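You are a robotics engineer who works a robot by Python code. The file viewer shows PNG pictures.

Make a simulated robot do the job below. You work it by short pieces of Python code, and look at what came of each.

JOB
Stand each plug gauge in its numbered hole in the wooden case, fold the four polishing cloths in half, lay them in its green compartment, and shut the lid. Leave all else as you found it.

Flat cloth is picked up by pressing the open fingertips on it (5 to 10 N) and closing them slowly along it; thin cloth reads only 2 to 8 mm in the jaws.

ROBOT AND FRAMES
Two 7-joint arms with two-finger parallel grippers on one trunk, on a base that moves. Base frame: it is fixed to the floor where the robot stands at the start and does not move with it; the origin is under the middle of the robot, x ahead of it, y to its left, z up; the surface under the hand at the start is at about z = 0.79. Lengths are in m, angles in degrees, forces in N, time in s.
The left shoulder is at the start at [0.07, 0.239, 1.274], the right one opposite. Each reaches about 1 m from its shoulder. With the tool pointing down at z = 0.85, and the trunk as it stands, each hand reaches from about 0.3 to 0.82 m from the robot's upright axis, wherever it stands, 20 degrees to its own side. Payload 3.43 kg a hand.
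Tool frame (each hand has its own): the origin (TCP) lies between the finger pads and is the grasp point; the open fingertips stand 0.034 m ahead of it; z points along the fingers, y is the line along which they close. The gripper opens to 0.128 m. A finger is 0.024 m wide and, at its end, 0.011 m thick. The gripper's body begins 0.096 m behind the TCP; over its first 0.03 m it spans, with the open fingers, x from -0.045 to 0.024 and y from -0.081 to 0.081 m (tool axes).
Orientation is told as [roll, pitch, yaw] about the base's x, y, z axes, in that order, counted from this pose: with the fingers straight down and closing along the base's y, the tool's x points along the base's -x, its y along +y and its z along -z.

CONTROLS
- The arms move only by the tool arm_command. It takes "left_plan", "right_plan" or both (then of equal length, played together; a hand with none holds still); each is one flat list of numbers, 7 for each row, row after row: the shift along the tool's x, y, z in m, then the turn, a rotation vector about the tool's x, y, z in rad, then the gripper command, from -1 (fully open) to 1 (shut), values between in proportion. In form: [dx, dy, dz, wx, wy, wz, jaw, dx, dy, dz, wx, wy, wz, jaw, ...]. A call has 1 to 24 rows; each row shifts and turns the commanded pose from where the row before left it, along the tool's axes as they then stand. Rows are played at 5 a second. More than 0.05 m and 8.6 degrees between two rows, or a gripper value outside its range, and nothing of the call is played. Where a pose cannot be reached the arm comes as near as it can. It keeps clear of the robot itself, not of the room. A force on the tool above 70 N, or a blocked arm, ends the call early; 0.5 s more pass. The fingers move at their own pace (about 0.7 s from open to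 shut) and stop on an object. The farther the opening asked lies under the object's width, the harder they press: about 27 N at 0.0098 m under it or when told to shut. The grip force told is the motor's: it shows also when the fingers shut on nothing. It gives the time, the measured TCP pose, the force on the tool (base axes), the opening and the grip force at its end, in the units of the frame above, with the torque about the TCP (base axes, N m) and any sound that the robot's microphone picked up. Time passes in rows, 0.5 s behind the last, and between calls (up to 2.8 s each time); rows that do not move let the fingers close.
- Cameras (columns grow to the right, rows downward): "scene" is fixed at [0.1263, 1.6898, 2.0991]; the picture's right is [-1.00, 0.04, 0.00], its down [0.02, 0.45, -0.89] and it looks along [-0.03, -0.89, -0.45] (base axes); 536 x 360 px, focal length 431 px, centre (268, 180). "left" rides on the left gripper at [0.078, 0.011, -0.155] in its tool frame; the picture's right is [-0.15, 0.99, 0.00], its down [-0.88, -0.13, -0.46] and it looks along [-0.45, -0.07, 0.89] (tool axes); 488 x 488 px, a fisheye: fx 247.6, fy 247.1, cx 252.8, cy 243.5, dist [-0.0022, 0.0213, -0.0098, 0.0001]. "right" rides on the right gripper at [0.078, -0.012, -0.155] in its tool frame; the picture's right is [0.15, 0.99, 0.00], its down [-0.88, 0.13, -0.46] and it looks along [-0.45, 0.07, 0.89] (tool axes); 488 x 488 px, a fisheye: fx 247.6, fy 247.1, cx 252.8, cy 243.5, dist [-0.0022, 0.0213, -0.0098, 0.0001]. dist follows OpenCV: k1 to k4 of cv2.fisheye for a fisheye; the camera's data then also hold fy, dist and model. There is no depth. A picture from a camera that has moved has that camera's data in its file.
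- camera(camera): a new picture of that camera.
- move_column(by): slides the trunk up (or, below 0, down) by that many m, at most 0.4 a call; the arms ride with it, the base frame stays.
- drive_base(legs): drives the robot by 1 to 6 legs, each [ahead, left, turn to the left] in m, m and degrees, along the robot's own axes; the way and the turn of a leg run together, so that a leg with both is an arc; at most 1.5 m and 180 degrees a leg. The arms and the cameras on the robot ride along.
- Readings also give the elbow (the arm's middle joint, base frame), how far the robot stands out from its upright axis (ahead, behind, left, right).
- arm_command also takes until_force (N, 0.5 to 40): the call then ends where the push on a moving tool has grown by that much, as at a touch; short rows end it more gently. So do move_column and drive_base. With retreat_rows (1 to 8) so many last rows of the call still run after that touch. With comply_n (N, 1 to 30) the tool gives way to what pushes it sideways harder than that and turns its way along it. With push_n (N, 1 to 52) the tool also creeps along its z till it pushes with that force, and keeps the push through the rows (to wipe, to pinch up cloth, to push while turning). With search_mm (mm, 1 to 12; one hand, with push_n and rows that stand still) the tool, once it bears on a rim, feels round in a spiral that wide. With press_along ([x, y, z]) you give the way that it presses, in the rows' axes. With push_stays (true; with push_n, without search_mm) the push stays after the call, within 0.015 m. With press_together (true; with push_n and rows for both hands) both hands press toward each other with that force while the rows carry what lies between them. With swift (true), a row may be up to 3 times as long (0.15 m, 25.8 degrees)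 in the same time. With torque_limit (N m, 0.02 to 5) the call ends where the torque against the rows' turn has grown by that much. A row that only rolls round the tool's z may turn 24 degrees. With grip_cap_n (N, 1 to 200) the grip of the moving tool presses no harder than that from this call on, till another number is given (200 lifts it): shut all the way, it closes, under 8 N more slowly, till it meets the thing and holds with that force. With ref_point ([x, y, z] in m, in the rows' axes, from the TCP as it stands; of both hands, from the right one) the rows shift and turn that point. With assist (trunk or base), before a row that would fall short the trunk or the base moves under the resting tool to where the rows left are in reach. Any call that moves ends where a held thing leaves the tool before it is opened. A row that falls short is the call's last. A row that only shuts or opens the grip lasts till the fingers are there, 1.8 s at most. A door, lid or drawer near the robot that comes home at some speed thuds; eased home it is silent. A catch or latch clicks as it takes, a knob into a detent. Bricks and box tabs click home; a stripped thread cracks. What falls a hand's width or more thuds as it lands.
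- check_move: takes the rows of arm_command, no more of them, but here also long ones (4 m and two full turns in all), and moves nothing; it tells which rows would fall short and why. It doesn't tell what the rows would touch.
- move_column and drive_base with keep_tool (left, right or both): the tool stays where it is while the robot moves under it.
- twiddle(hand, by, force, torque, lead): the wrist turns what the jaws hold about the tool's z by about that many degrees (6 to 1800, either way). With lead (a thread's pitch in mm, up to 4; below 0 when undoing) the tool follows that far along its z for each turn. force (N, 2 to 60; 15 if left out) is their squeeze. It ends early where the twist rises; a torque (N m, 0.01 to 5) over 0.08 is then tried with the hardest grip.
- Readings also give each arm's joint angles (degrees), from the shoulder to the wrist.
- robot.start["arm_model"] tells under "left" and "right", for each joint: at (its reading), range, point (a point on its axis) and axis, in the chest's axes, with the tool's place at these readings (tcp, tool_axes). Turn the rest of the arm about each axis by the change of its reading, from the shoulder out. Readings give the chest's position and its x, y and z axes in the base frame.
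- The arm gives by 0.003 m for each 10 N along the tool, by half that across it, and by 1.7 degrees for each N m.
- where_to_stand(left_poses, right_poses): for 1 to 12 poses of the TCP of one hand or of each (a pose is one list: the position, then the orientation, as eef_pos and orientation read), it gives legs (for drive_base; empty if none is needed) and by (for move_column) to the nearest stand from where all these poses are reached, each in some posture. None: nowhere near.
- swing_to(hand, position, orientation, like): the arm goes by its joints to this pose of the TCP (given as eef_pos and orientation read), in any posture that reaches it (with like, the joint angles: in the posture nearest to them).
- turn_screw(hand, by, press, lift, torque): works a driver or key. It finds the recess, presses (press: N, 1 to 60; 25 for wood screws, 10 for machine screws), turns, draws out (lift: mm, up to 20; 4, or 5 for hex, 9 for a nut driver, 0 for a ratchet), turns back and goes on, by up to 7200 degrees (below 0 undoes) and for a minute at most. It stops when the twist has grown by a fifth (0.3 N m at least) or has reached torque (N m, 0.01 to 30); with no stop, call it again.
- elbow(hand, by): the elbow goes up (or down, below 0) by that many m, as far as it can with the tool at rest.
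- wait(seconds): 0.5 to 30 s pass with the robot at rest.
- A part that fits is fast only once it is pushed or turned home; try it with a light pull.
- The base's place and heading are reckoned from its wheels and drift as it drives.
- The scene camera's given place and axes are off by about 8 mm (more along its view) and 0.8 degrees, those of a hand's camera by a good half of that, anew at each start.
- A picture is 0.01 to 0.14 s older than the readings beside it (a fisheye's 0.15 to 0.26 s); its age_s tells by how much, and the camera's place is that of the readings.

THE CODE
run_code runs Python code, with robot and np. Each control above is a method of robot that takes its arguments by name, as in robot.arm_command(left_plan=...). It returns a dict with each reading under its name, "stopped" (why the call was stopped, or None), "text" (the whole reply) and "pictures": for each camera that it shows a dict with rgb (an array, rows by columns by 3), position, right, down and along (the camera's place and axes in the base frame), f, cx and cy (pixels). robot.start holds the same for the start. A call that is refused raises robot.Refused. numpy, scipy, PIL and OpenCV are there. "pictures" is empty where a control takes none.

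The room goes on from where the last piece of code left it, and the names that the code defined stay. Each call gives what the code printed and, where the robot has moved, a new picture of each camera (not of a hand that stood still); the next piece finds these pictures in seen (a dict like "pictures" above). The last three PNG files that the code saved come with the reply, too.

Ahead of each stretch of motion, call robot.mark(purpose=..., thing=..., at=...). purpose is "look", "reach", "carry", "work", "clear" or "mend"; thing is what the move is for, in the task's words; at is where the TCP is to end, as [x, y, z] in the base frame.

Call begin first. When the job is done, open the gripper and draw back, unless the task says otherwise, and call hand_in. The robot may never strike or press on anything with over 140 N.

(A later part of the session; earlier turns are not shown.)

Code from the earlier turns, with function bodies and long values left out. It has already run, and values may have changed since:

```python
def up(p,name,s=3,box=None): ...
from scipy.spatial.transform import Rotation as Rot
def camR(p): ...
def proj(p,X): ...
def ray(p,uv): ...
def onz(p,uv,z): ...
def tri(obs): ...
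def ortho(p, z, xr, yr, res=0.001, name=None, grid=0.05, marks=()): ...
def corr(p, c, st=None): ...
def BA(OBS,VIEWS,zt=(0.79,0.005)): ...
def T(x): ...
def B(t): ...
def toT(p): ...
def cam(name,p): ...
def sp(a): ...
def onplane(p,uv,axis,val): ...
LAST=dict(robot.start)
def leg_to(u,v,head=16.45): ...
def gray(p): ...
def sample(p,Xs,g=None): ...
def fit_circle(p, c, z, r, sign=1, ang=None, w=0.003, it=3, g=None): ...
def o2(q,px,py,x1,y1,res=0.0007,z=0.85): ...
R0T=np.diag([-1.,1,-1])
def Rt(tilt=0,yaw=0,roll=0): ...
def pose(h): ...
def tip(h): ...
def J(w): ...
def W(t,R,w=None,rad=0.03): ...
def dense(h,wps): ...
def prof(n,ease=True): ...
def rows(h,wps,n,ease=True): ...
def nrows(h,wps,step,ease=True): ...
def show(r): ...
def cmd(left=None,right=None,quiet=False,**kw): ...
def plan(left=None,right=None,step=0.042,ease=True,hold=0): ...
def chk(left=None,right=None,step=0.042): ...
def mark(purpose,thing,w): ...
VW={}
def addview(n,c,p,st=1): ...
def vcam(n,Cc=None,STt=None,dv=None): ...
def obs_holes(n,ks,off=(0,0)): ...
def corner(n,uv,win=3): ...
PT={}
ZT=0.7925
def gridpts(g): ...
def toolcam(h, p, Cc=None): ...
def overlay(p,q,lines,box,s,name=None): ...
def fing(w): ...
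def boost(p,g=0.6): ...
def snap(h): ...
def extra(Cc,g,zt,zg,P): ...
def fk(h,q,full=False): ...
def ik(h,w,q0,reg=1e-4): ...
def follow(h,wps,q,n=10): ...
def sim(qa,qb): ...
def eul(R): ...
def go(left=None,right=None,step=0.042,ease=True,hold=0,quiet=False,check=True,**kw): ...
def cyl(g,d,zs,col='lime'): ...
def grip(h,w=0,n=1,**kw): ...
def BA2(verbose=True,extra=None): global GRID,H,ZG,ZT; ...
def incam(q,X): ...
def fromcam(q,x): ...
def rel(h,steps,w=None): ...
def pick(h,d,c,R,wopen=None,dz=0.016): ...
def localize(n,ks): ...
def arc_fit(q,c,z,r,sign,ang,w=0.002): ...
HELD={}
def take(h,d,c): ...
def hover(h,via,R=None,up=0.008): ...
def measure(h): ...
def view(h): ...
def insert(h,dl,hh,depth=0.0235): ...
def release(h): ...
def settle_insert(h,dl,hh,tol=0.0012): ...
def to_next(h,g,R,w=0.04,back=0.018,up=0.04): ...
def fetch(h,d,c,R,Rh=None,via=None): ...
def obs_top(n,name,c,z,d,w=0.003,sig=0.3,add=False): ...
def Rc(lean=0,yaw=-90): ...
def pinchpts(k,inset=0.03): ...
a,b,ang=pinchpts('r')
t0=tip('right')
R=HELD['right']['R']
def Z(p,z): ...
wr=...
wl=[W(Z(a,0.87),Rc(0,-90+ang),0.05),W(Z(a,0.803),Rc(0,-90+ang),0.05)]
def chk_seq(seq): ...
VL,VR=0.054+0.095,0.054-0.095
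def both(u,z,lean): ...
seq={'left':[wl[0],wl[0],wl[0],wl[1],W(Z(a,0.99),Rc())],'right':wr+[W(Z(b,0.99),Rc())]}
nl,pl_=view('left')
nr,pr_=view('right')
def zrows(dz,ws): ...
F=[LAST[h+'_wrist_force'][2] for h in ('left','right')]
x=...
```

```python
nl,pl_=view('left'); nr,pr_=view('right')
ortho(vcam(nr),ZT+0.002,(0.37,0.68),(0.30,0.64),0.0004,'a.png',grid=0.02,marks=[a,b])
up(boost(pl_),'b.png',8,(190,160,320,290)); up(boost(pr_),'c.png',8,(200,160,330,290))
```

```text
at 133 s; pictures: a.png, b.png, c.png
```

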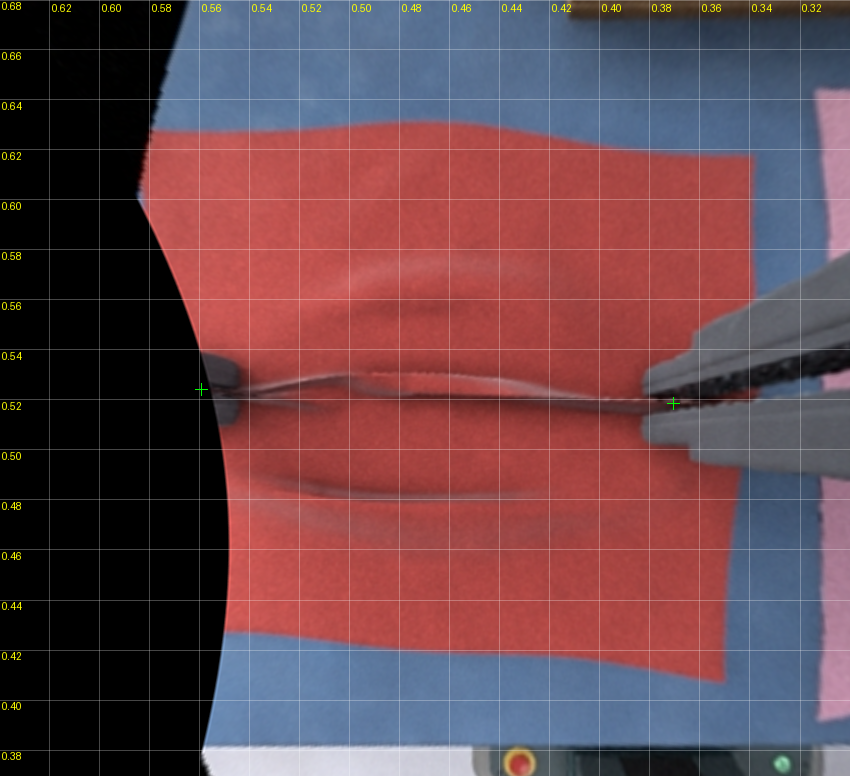

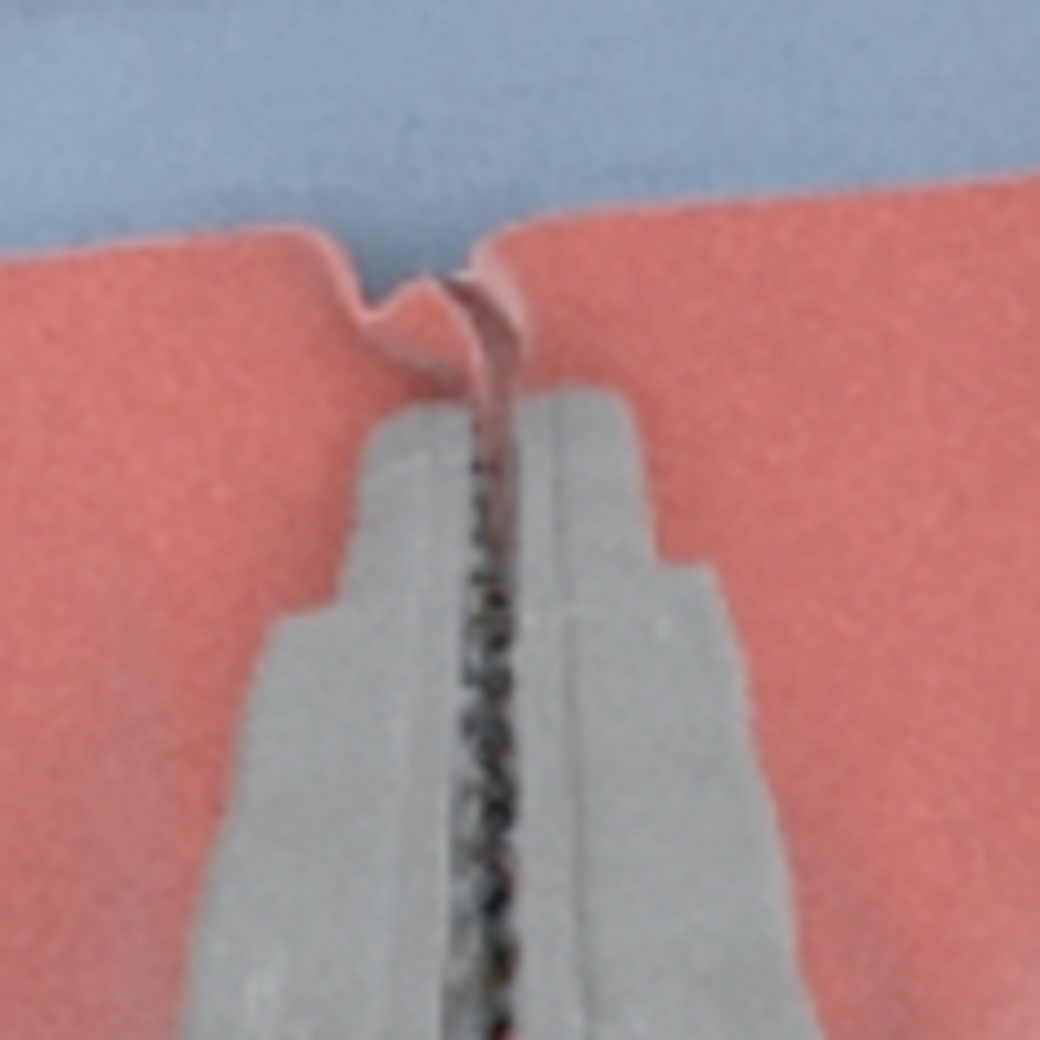

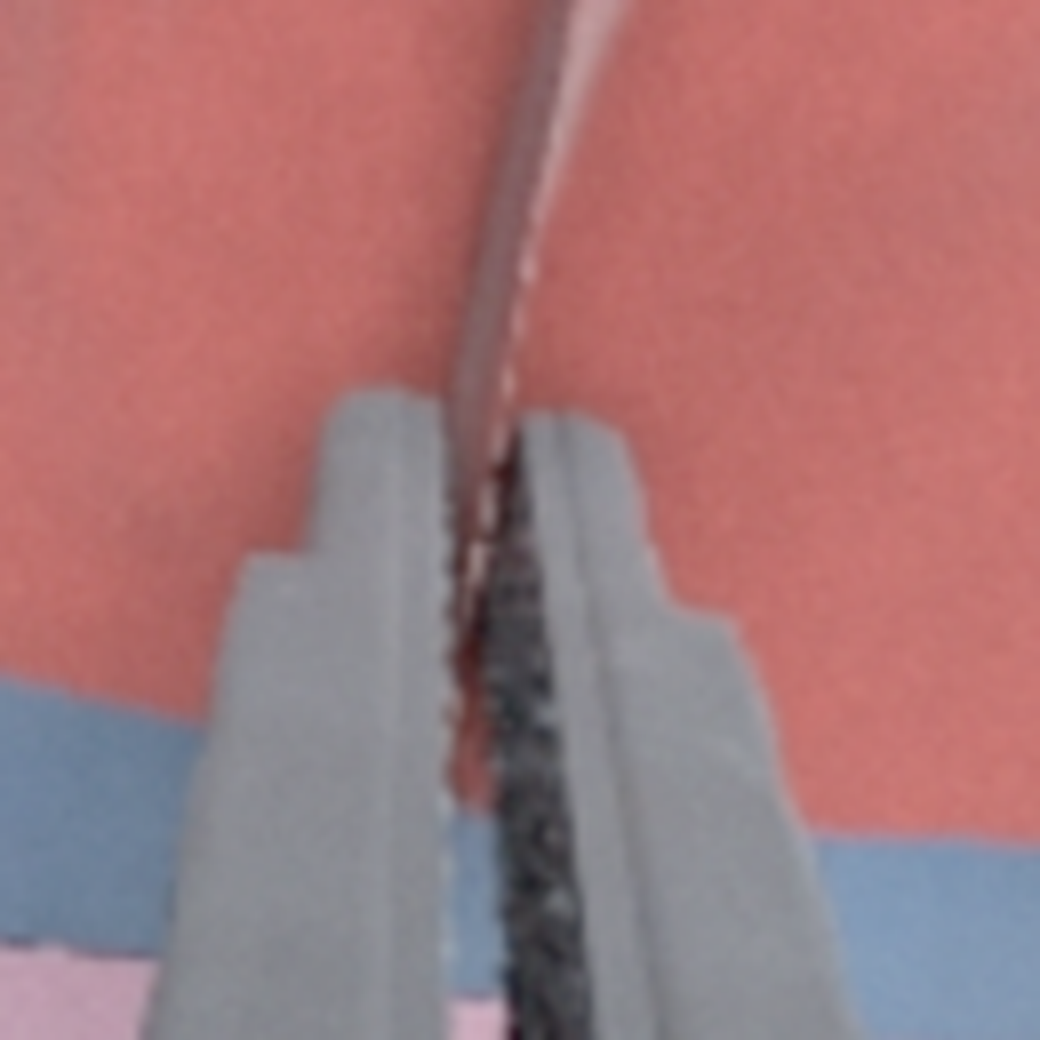

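```python
x=zrows([0,-0.002,0],[0,0,0]); r=cmd(x,x)
```

```text
left tip [0.5242 0.5573 0.7913] rpy [  0.1  -0.1 -91.6] F [-0.2 -1.7  4.4] w 0.0028 gf 27.0
right tip [0.5181 0.3707 0.7912] rpy [ -0.1   0.  -91.5] F [0.1 1.  4.7] w 0.0064 gf 4.9
t 133.9 stopped: None ["left joints allow a turn about the tool's z of: [150.0, -200.0]", "right joints allow a turn about the tool's z of: [180.0, -190.0]"]
at 134 s; pictures: scene
```

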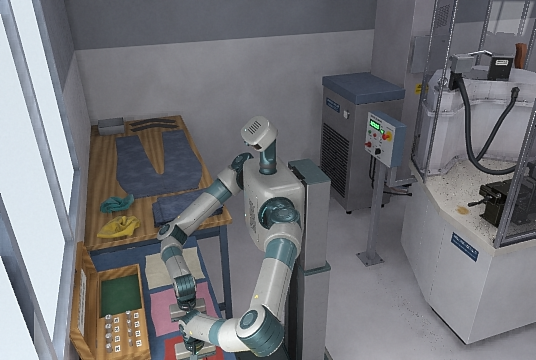

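```python
mark('mend','red polishing cloth',W(Z(b,0.792),Rc()))
r=cmd(right=zrows([0,0,0],[0.013,0,0]))
```

```text
left tip [0.5242 0.5574 0.7914] rpy [  0.1  -0.1 -91.6] F [ 0.4 -2.   3.4] w 0.0028 gf 26.9
right tip [0.5178 0.3711 0.7918] rpy [ -0.2  -0.1 -91.6] F [ 0.6  0.6 -0.2] w 0.0023 gf 26.9
t 135.7 stopped: None ["right joints allow a turn about the tool's z of: [180.0, -190.0]"]
at 136 s; pictures: scene, right
```

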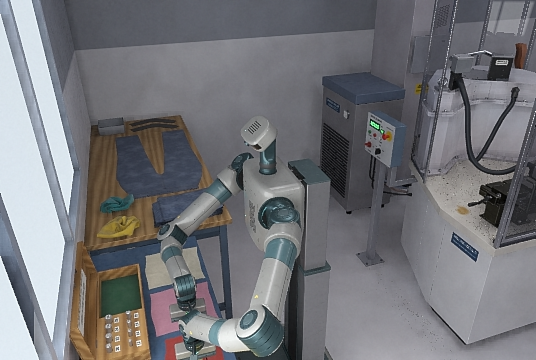

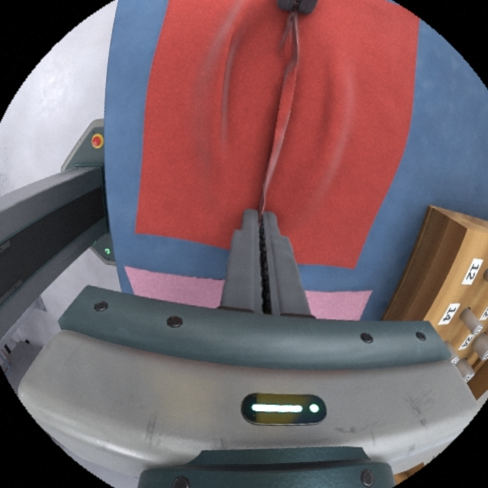

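```python
VC=0.054
def pair(u,vc,z,lean=0,hw=None,w=None,rad=0.03):
    hw=HW if hw is None else hw
    return W((u,vc+hw,z),Rc(lean),w,rad),W((u,vc-hw,z),Rc(lean),w,rad)
def go2(ps,**kw): return go([p[0] for p in ps],[p[1] for p in ps],**kw)
tl,tr=tip('left'),tip('right'); HW=np.linalg.norm(tl-tr)/2+0.0005; mid=(tl+tr)/2; print(HW,mid)
ps=[pair(mid[0],mid[1],0.95,rad=0.04),pair(0.60,VC,0.975)]
mark('work','fold red polishing cloth',ps[0][0]); go2(ps,step=0.03)
S=snap('scene'); up(S,'a.png',6,(70,200,260,360))
```

```text
0.09373490244808533 [0.521  0.4643 0.7916]
left tip [0.6002 0.1482 0.9717] rpy [ -0.1   0.2 -90.2] F [-0.1 -0.5  0. ] w 0.0028 gf 27.1
right tip [ 0.6012 -0.0394  0.9722] rpy [  0.2  -0.2 -90.2] F [ 0.   1.1 -0.9] w 0.0023 gf 26.7
t 141.3 stopped: None ["left joints allow a turn about the tool's z of: [170.0, -170.0]", "right joints allow a turn about the tool's z of: [190.0, -150.0]"]
at 141 s; pictures: scene, right, left, a.png
```

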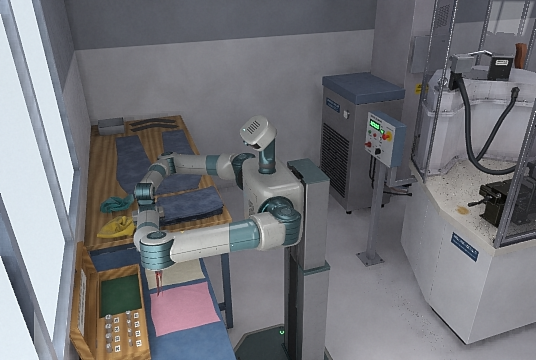

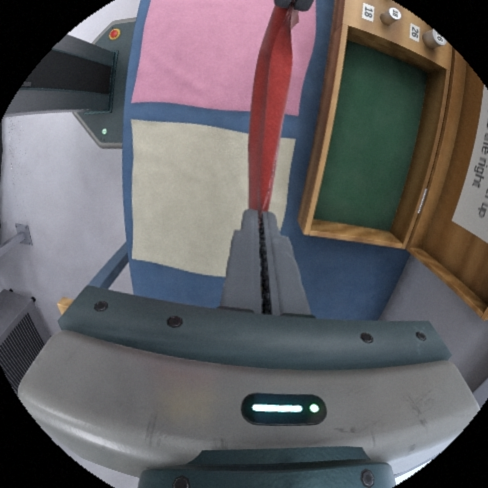

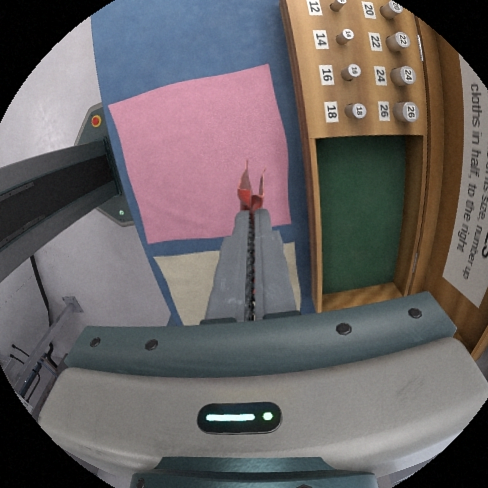

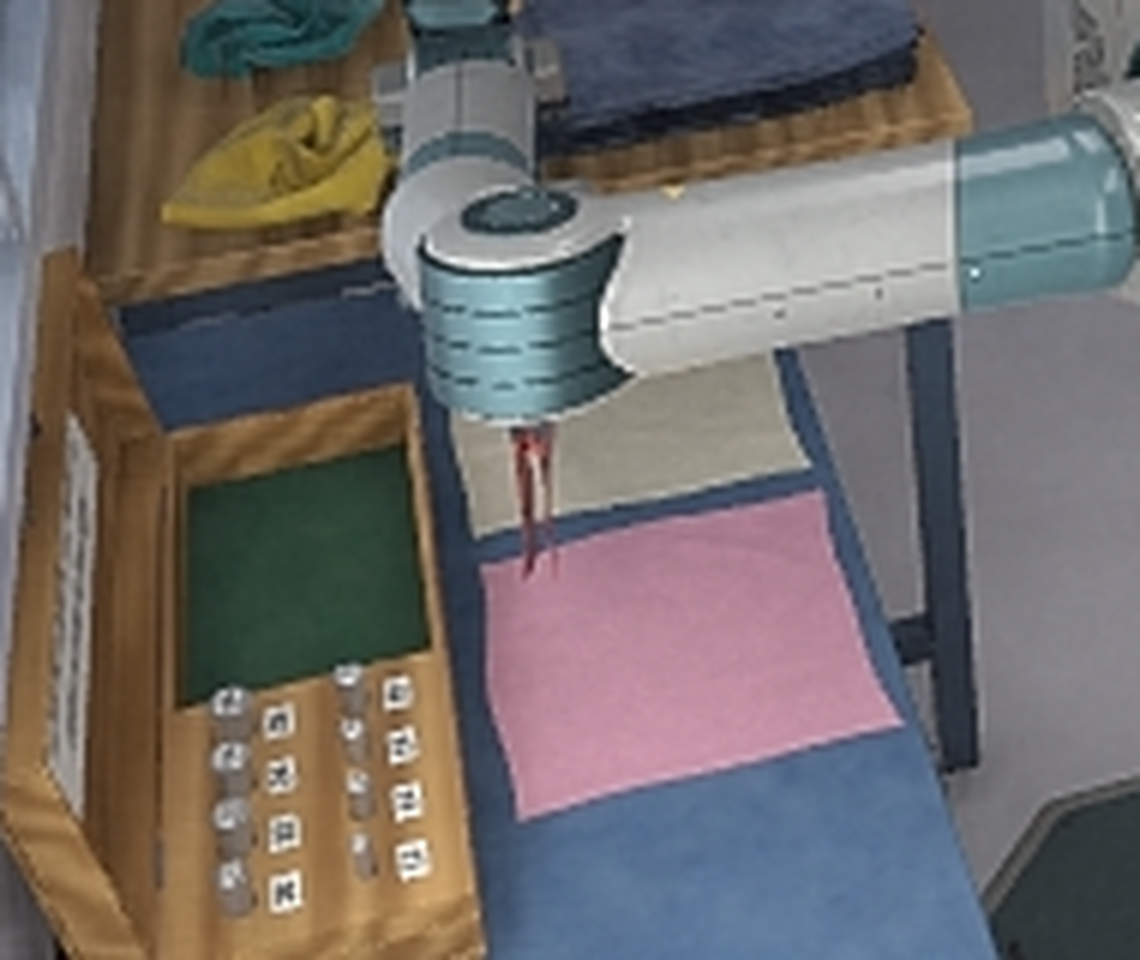

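```python
ps=[pair(0.71,VC,0.972,12,rad=0.05),pair(0.820,VC,0.918,20)]
mark('carry','red polishing cloth',pair(0.725,VC,0.812,10)[0]); go2(ps,step=0.025)
S=snap('scene'); up(S,'a.png',9,(70,230,190,340))
nl,pl_=view('left'); nr,pr_=view('right')
up(boost(pl_),'b.png',5,(140,80,380,300))
```

```text
left tip [0.82   0.1487 0.9181] rpy [ 20.   0. -90.] F [-0.8  0.9  0.5] w 0.0028 gf 26.5
right tip [ 0.8199 -0.0384  0.917 ] rpy [ 20.1   0.2 -89.8] F [ 0.3 -0.2 -0.8] w 0.0023 gf 27.1
t 144.4 stopped: None ["left joints allow a turn about the tool's z of: [160.0, -230.0]", "right joints allow a turn about the tool's z of: [240.0, -140.0]"]
at 145 s; pictures: scene, right, left, a.png, b.png
```

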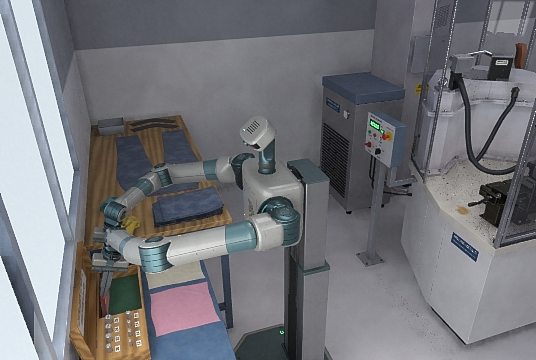

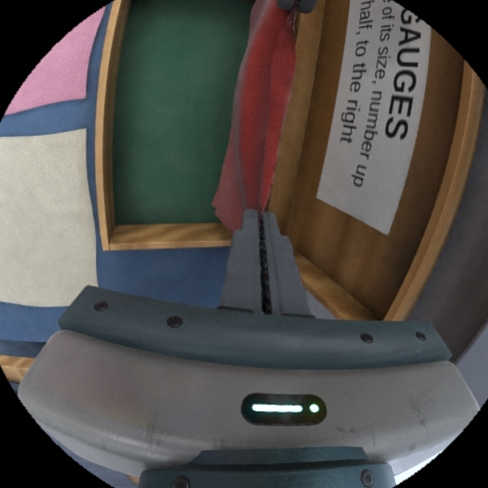

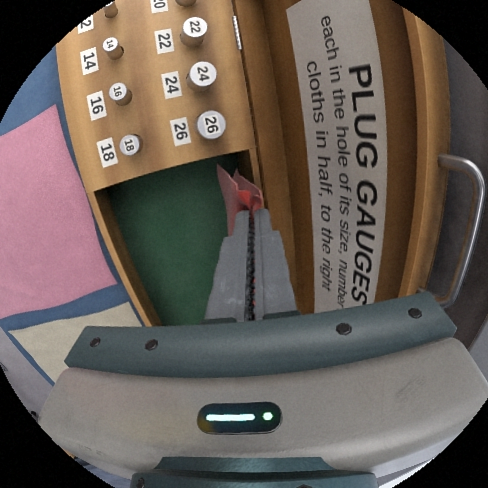

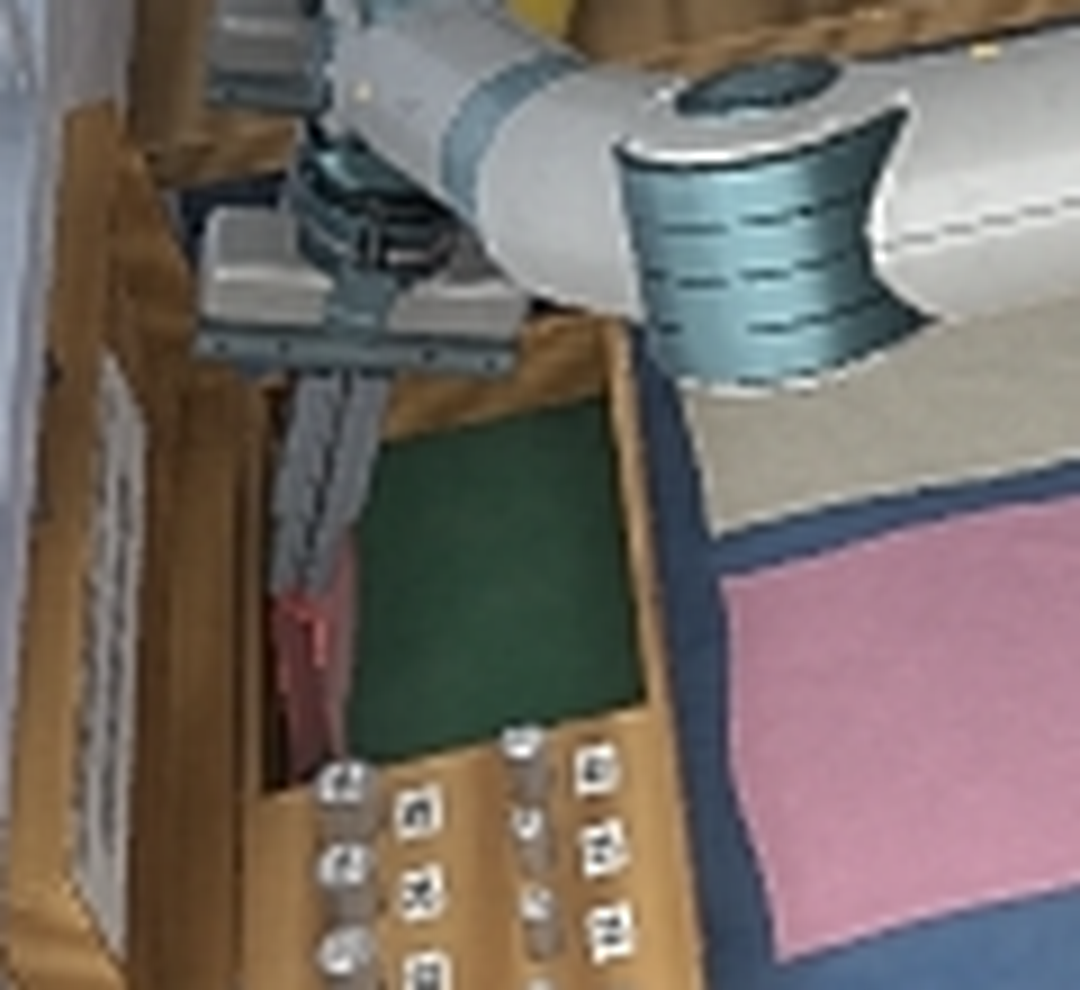

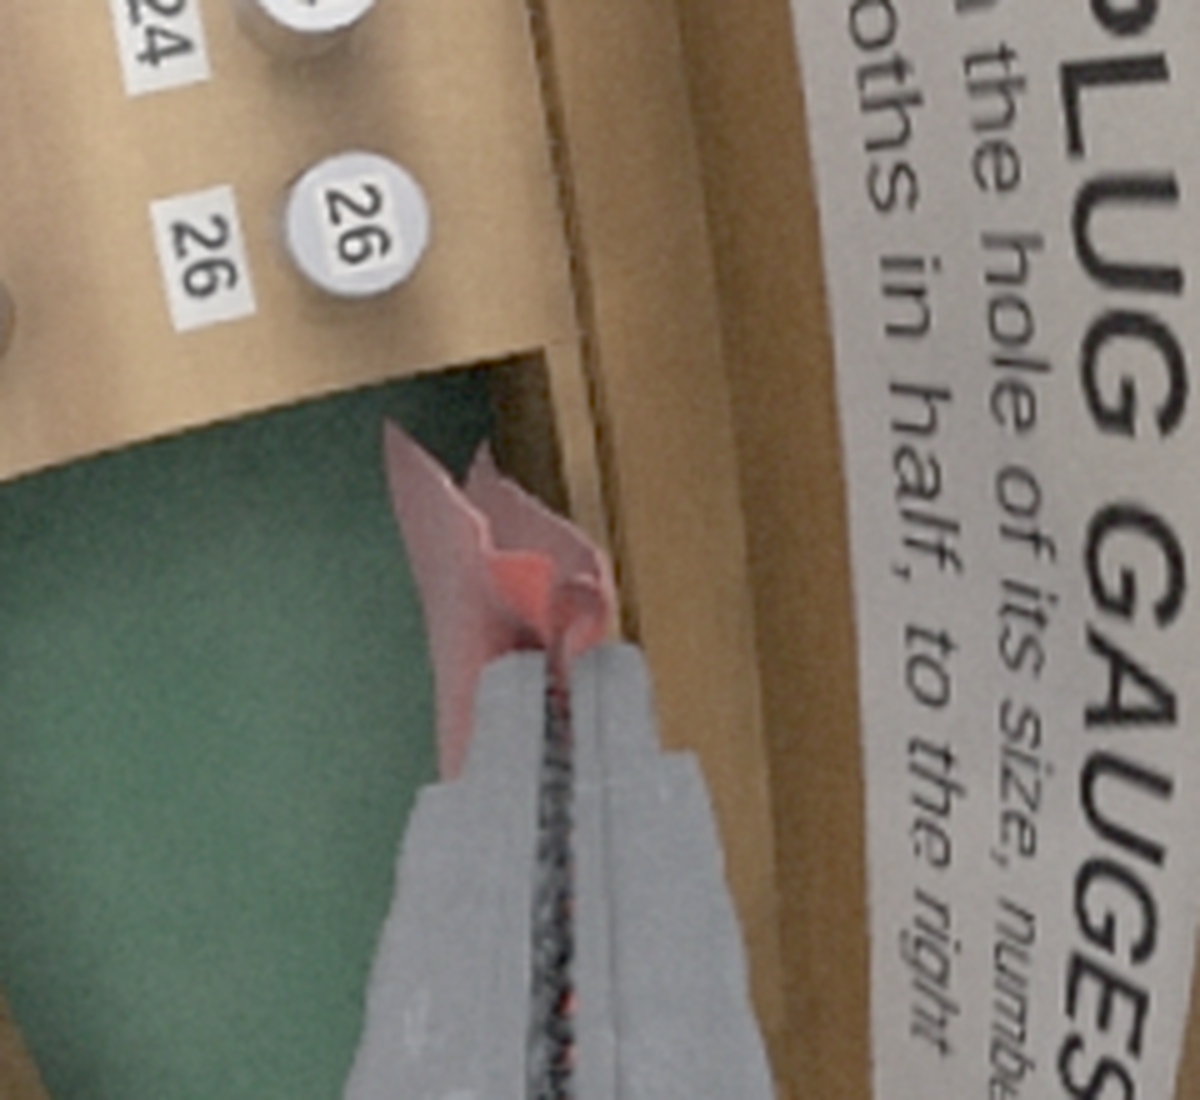

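```python
q=vcam(nl)
for uv in [(217,163.5),(237,167.5)]: print([onz(q,uv,z) for z in (0.805,0.815)])
print('right near corner',[onz(vcam(nr),(213,216),z) for z in (0.805,0.815)])
LH=nl
up(boost(pl_),'a.png',6,(380,100,488,330))
up(boost(VW['L4']['p']),'b.png',8,(0,280,130,380))
ortho(vcam(nr),0.81,(0.68,0.88),(-0.11,0.21),0.0003,'c.png',grid=0.02)
```

```text
[array([0.8196, 0.1858, 0.805 ]), array([0.8178, 0.1871, 0.815 ])]
[array([0.8429, 0.1758, 0.805 ]), array([0.8403, 0.1775, 0.815 ])]
right near corner [array([ 0.8083, -0.0757,  0.805 ]), array([ 0.8059, -0.0718,  0.815 ])]
at 145 s; pictures: a.png, b.png, c.png
```

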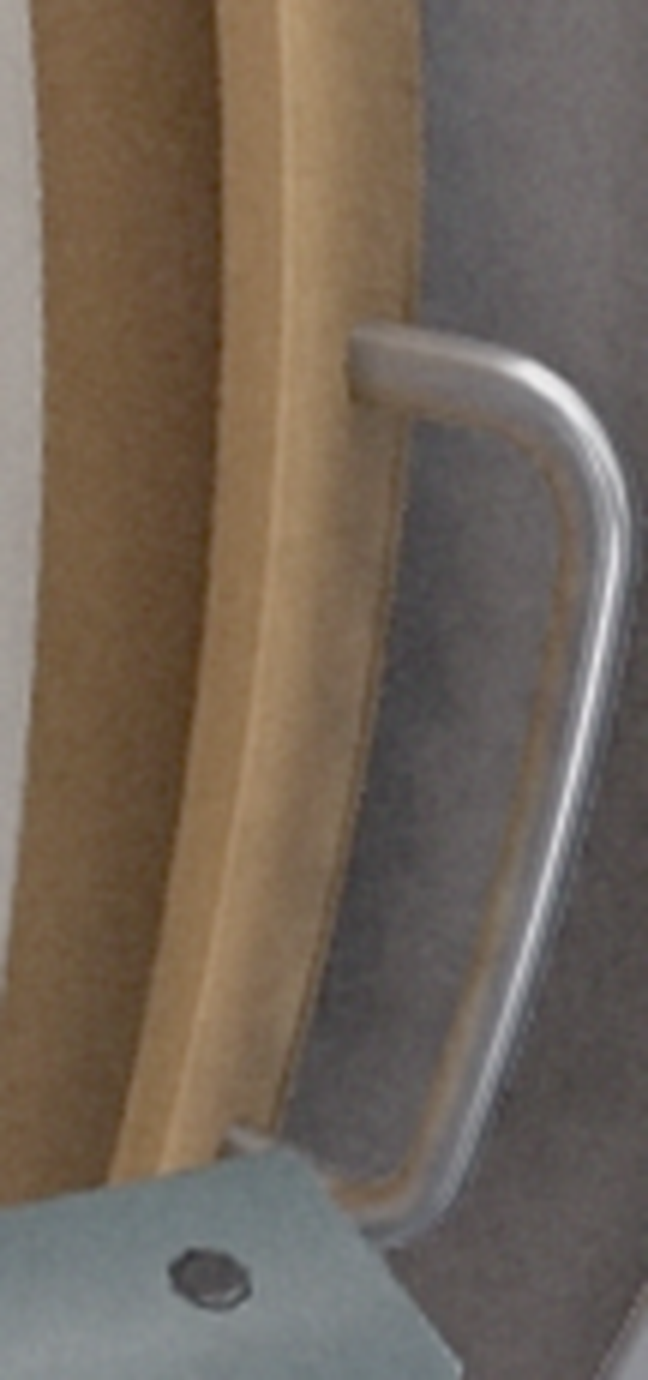

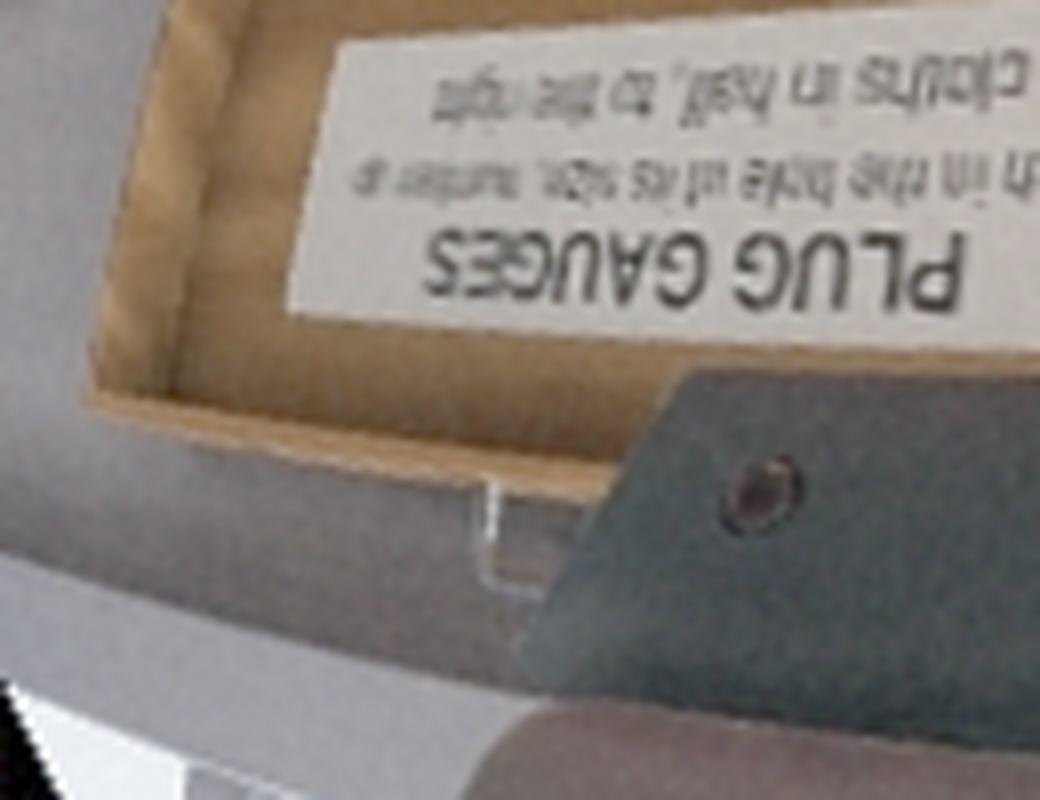

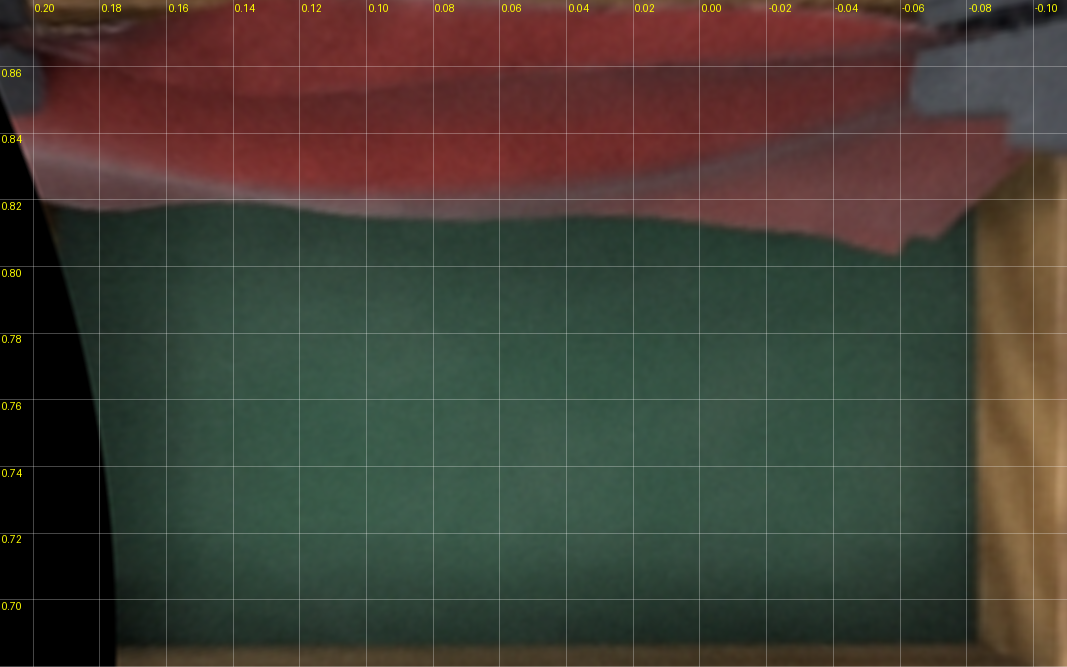

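```python
def laypath(dz=0):
    return [pair(0.812,VC,0.897+dz,19,rad=0.015),pair(0.775,VC,0.866+dz,14,rad=0.02),pair(0.742,VC,0.832+dz,7,rad=0.02),pair(0.719,VC,0.812+dz,3)]
ps=[pair(0.833,VC,0.912,20,rad=0.005)]+laypath()
go2(ps,step=0.011)
S=snap('scene'); up(S,'a.png',9,(70,230,190,340))
nl,pl_=view('left'); nr,pr_=view('right')
ortho(vcam(nr),0.803,(0.67,0.87),(-0.11,0.21),0.0003,'c.png',grid=0.02)
up(boost(pl_),'b.png',5,(180,100,420,320))
```

```text
left tip [0.7184 0.147  0.8124] rpy [  3.3   0.  -89.9] F [0.1 0.2 0.4] w 0.0028 gf 26.9
right tip [ 0.7187 -0.0401  0.8125] rpy [  3.   0. -90.] F [ 0.2  0.4 -1. ] w 0.0023 gf 27.5
t 148.5 stopped: None ["left joints allow a turn about the tool's z of: [150.0, -190.0]", "right joints allow a turn about the tool's z of: [230.0, -140.0]"]
at 148 s; pictures: scene, right, left, a.png, c.png, b.png
```

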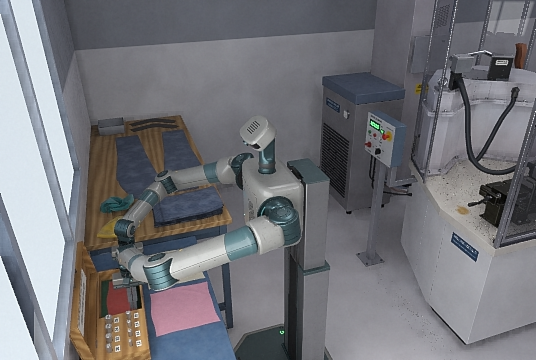

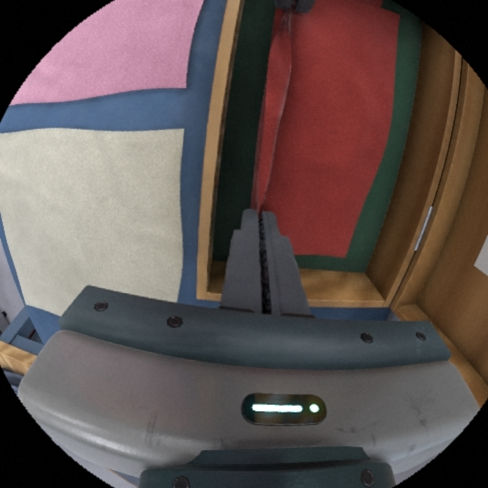

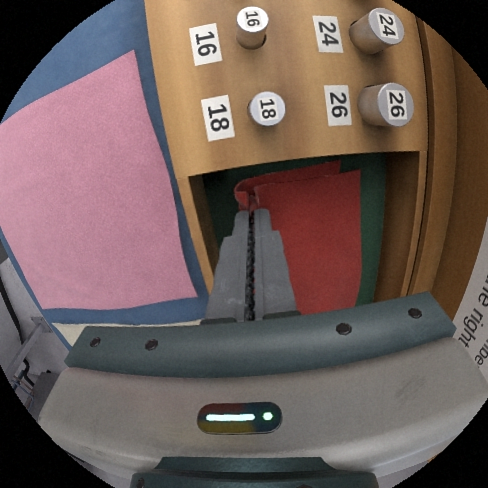

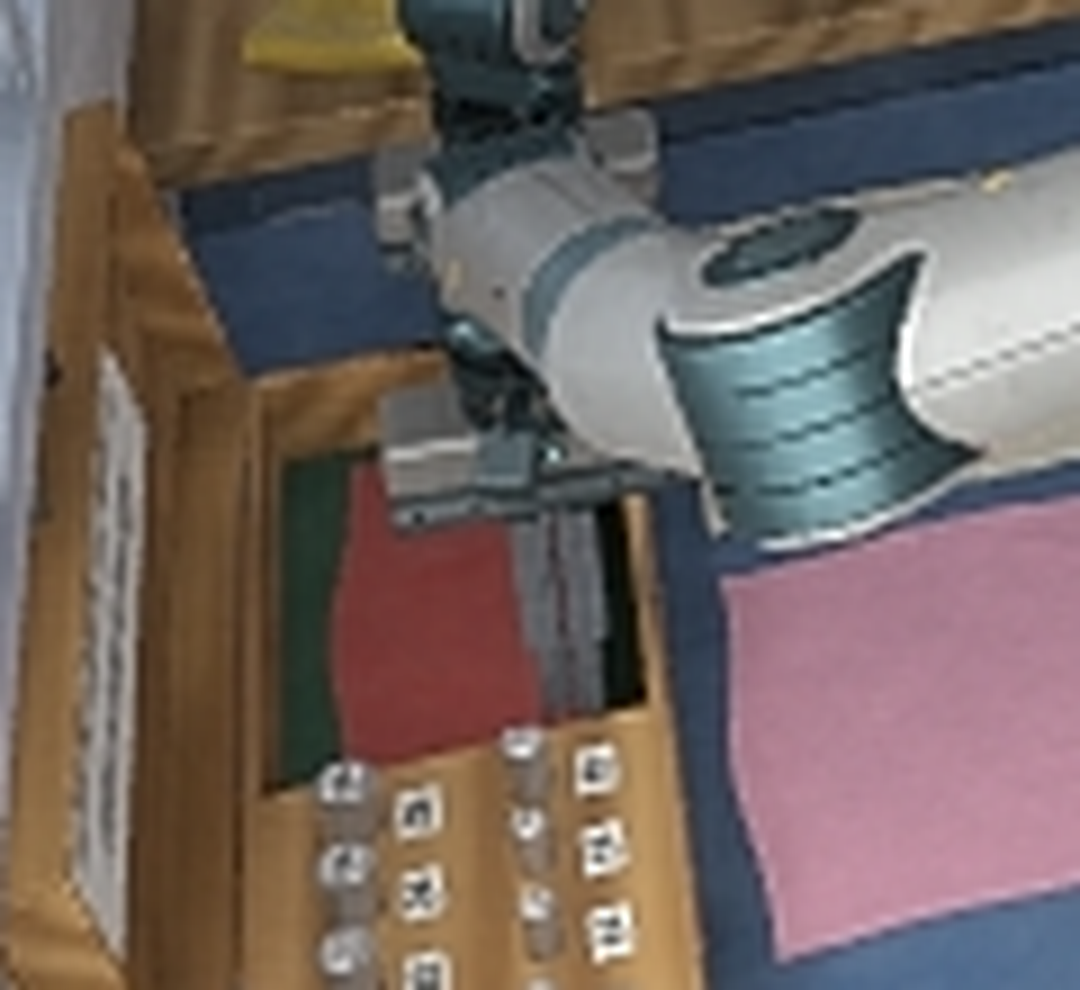

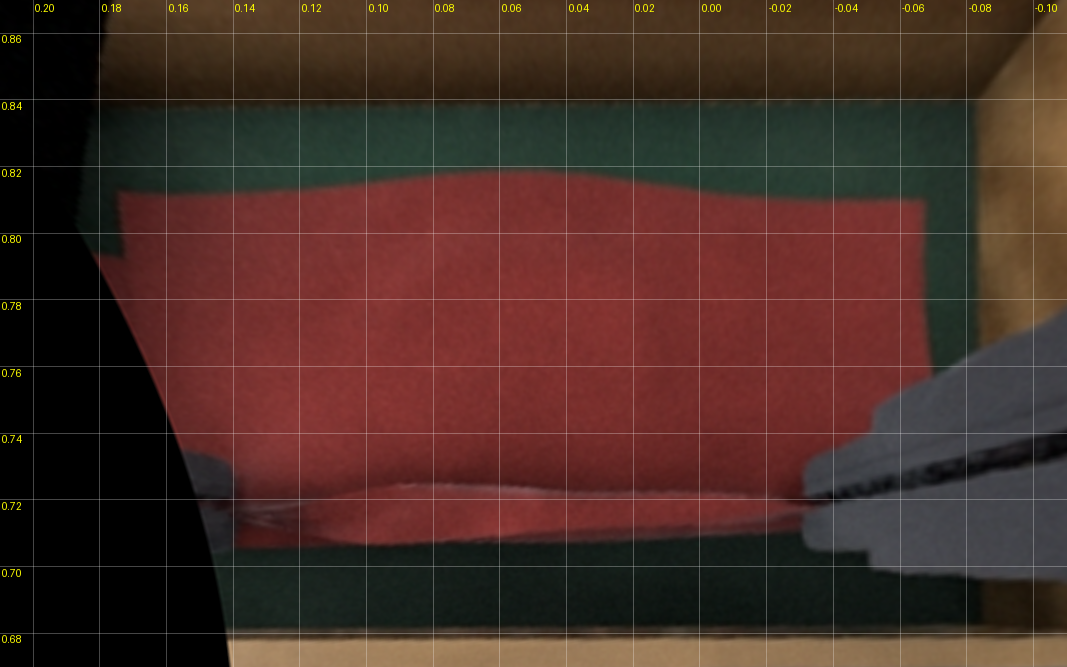

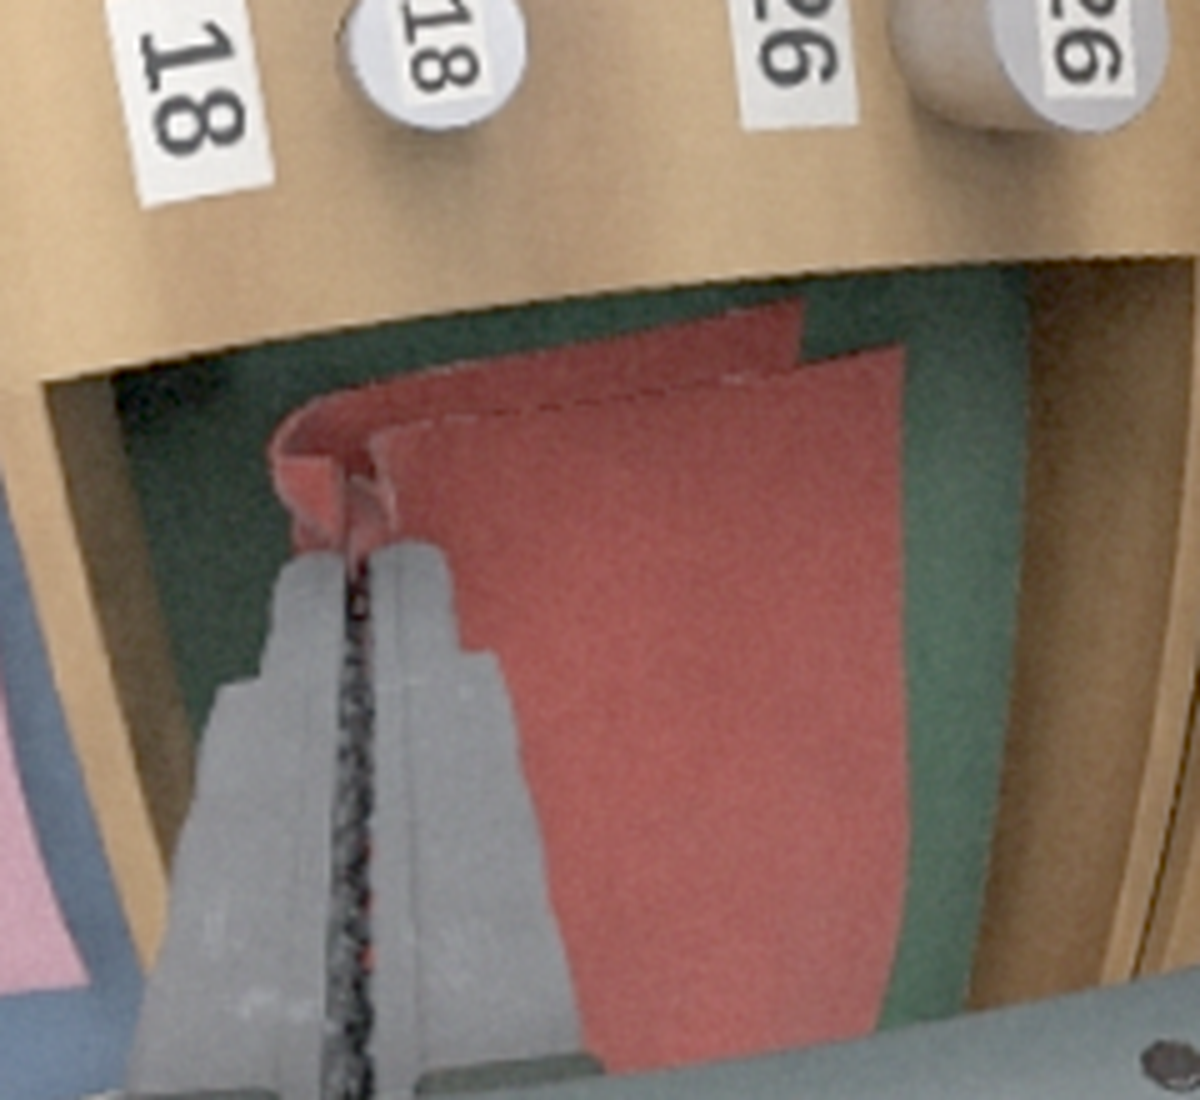

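```python
go2([pair(0.7125,VC,0.811,0)],step=0.004,quiet=True)
def letgo(z,u=0.7125):
    ps=[pair(u+0.007,VC,z,0,w=0.018)]
    mark('clear','polishing cloth',pair(0.72,VC,0.91)[0])
    pl={h:rows(h,[ps[0][i]],2) for i,h in enumerate(('left','right'))}
    for h in pl: pl[h][:,6]=J(0.018); pl[h]=np.vstack([pl[h],np.r_[np.zeros(6),J(0.018)]])
    cmd(**pl,quiet=True); print('open',LAST['left_grip_width'],LAST['right_grip_width'])
    go2([pair(u+0.008,VC,0.862,0,w=0.018,rad=0.01),pair(u+0.008,VC,0.92,0,w=0.05)],step=0.022)
letgo(0.811)
def lookin(z=0.797):
    S=snap('scene'); up(S,'a.png',9,(70,230,190,340))
    nl,pl_=view('left'); nr,pr_=view('right')
    A=ortho(boost(vcam(nr)),z,(0.67,0.87),(-0.11,0.22),0.0003,'b.png',grid=0.02)
    A=ortho(boost(vcam(nl)),z,(0.67,0.87),(-0.11,0.22),0.0003,'c.png',grid=0.02)
    return nl,nr
nl,nr=lookin()
```

```text
open 0.0177 0.0184
left tip [0.7207 0.1468 0.9201] rpy [  0.3   0.3 -90. ] F [-0.6  0.1 -0.4] w 0.0497 gf 0.0
right tip [ 0.7213 -0.04    0.9198] rpy [ -0.4   0.  -90. ] F [ 0.3 -0.2 -1.5] w 0.0504 gf 0.0
t 152.8 stopped: None ["left joints allow a turn about the tool's z of: [150.0, -190.0]", "right joints allow a turn about the tool's z of: [210.0, -130.0]"]
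at 153 s; pictures: scene, right, left, a.png, b.png, c.png
```

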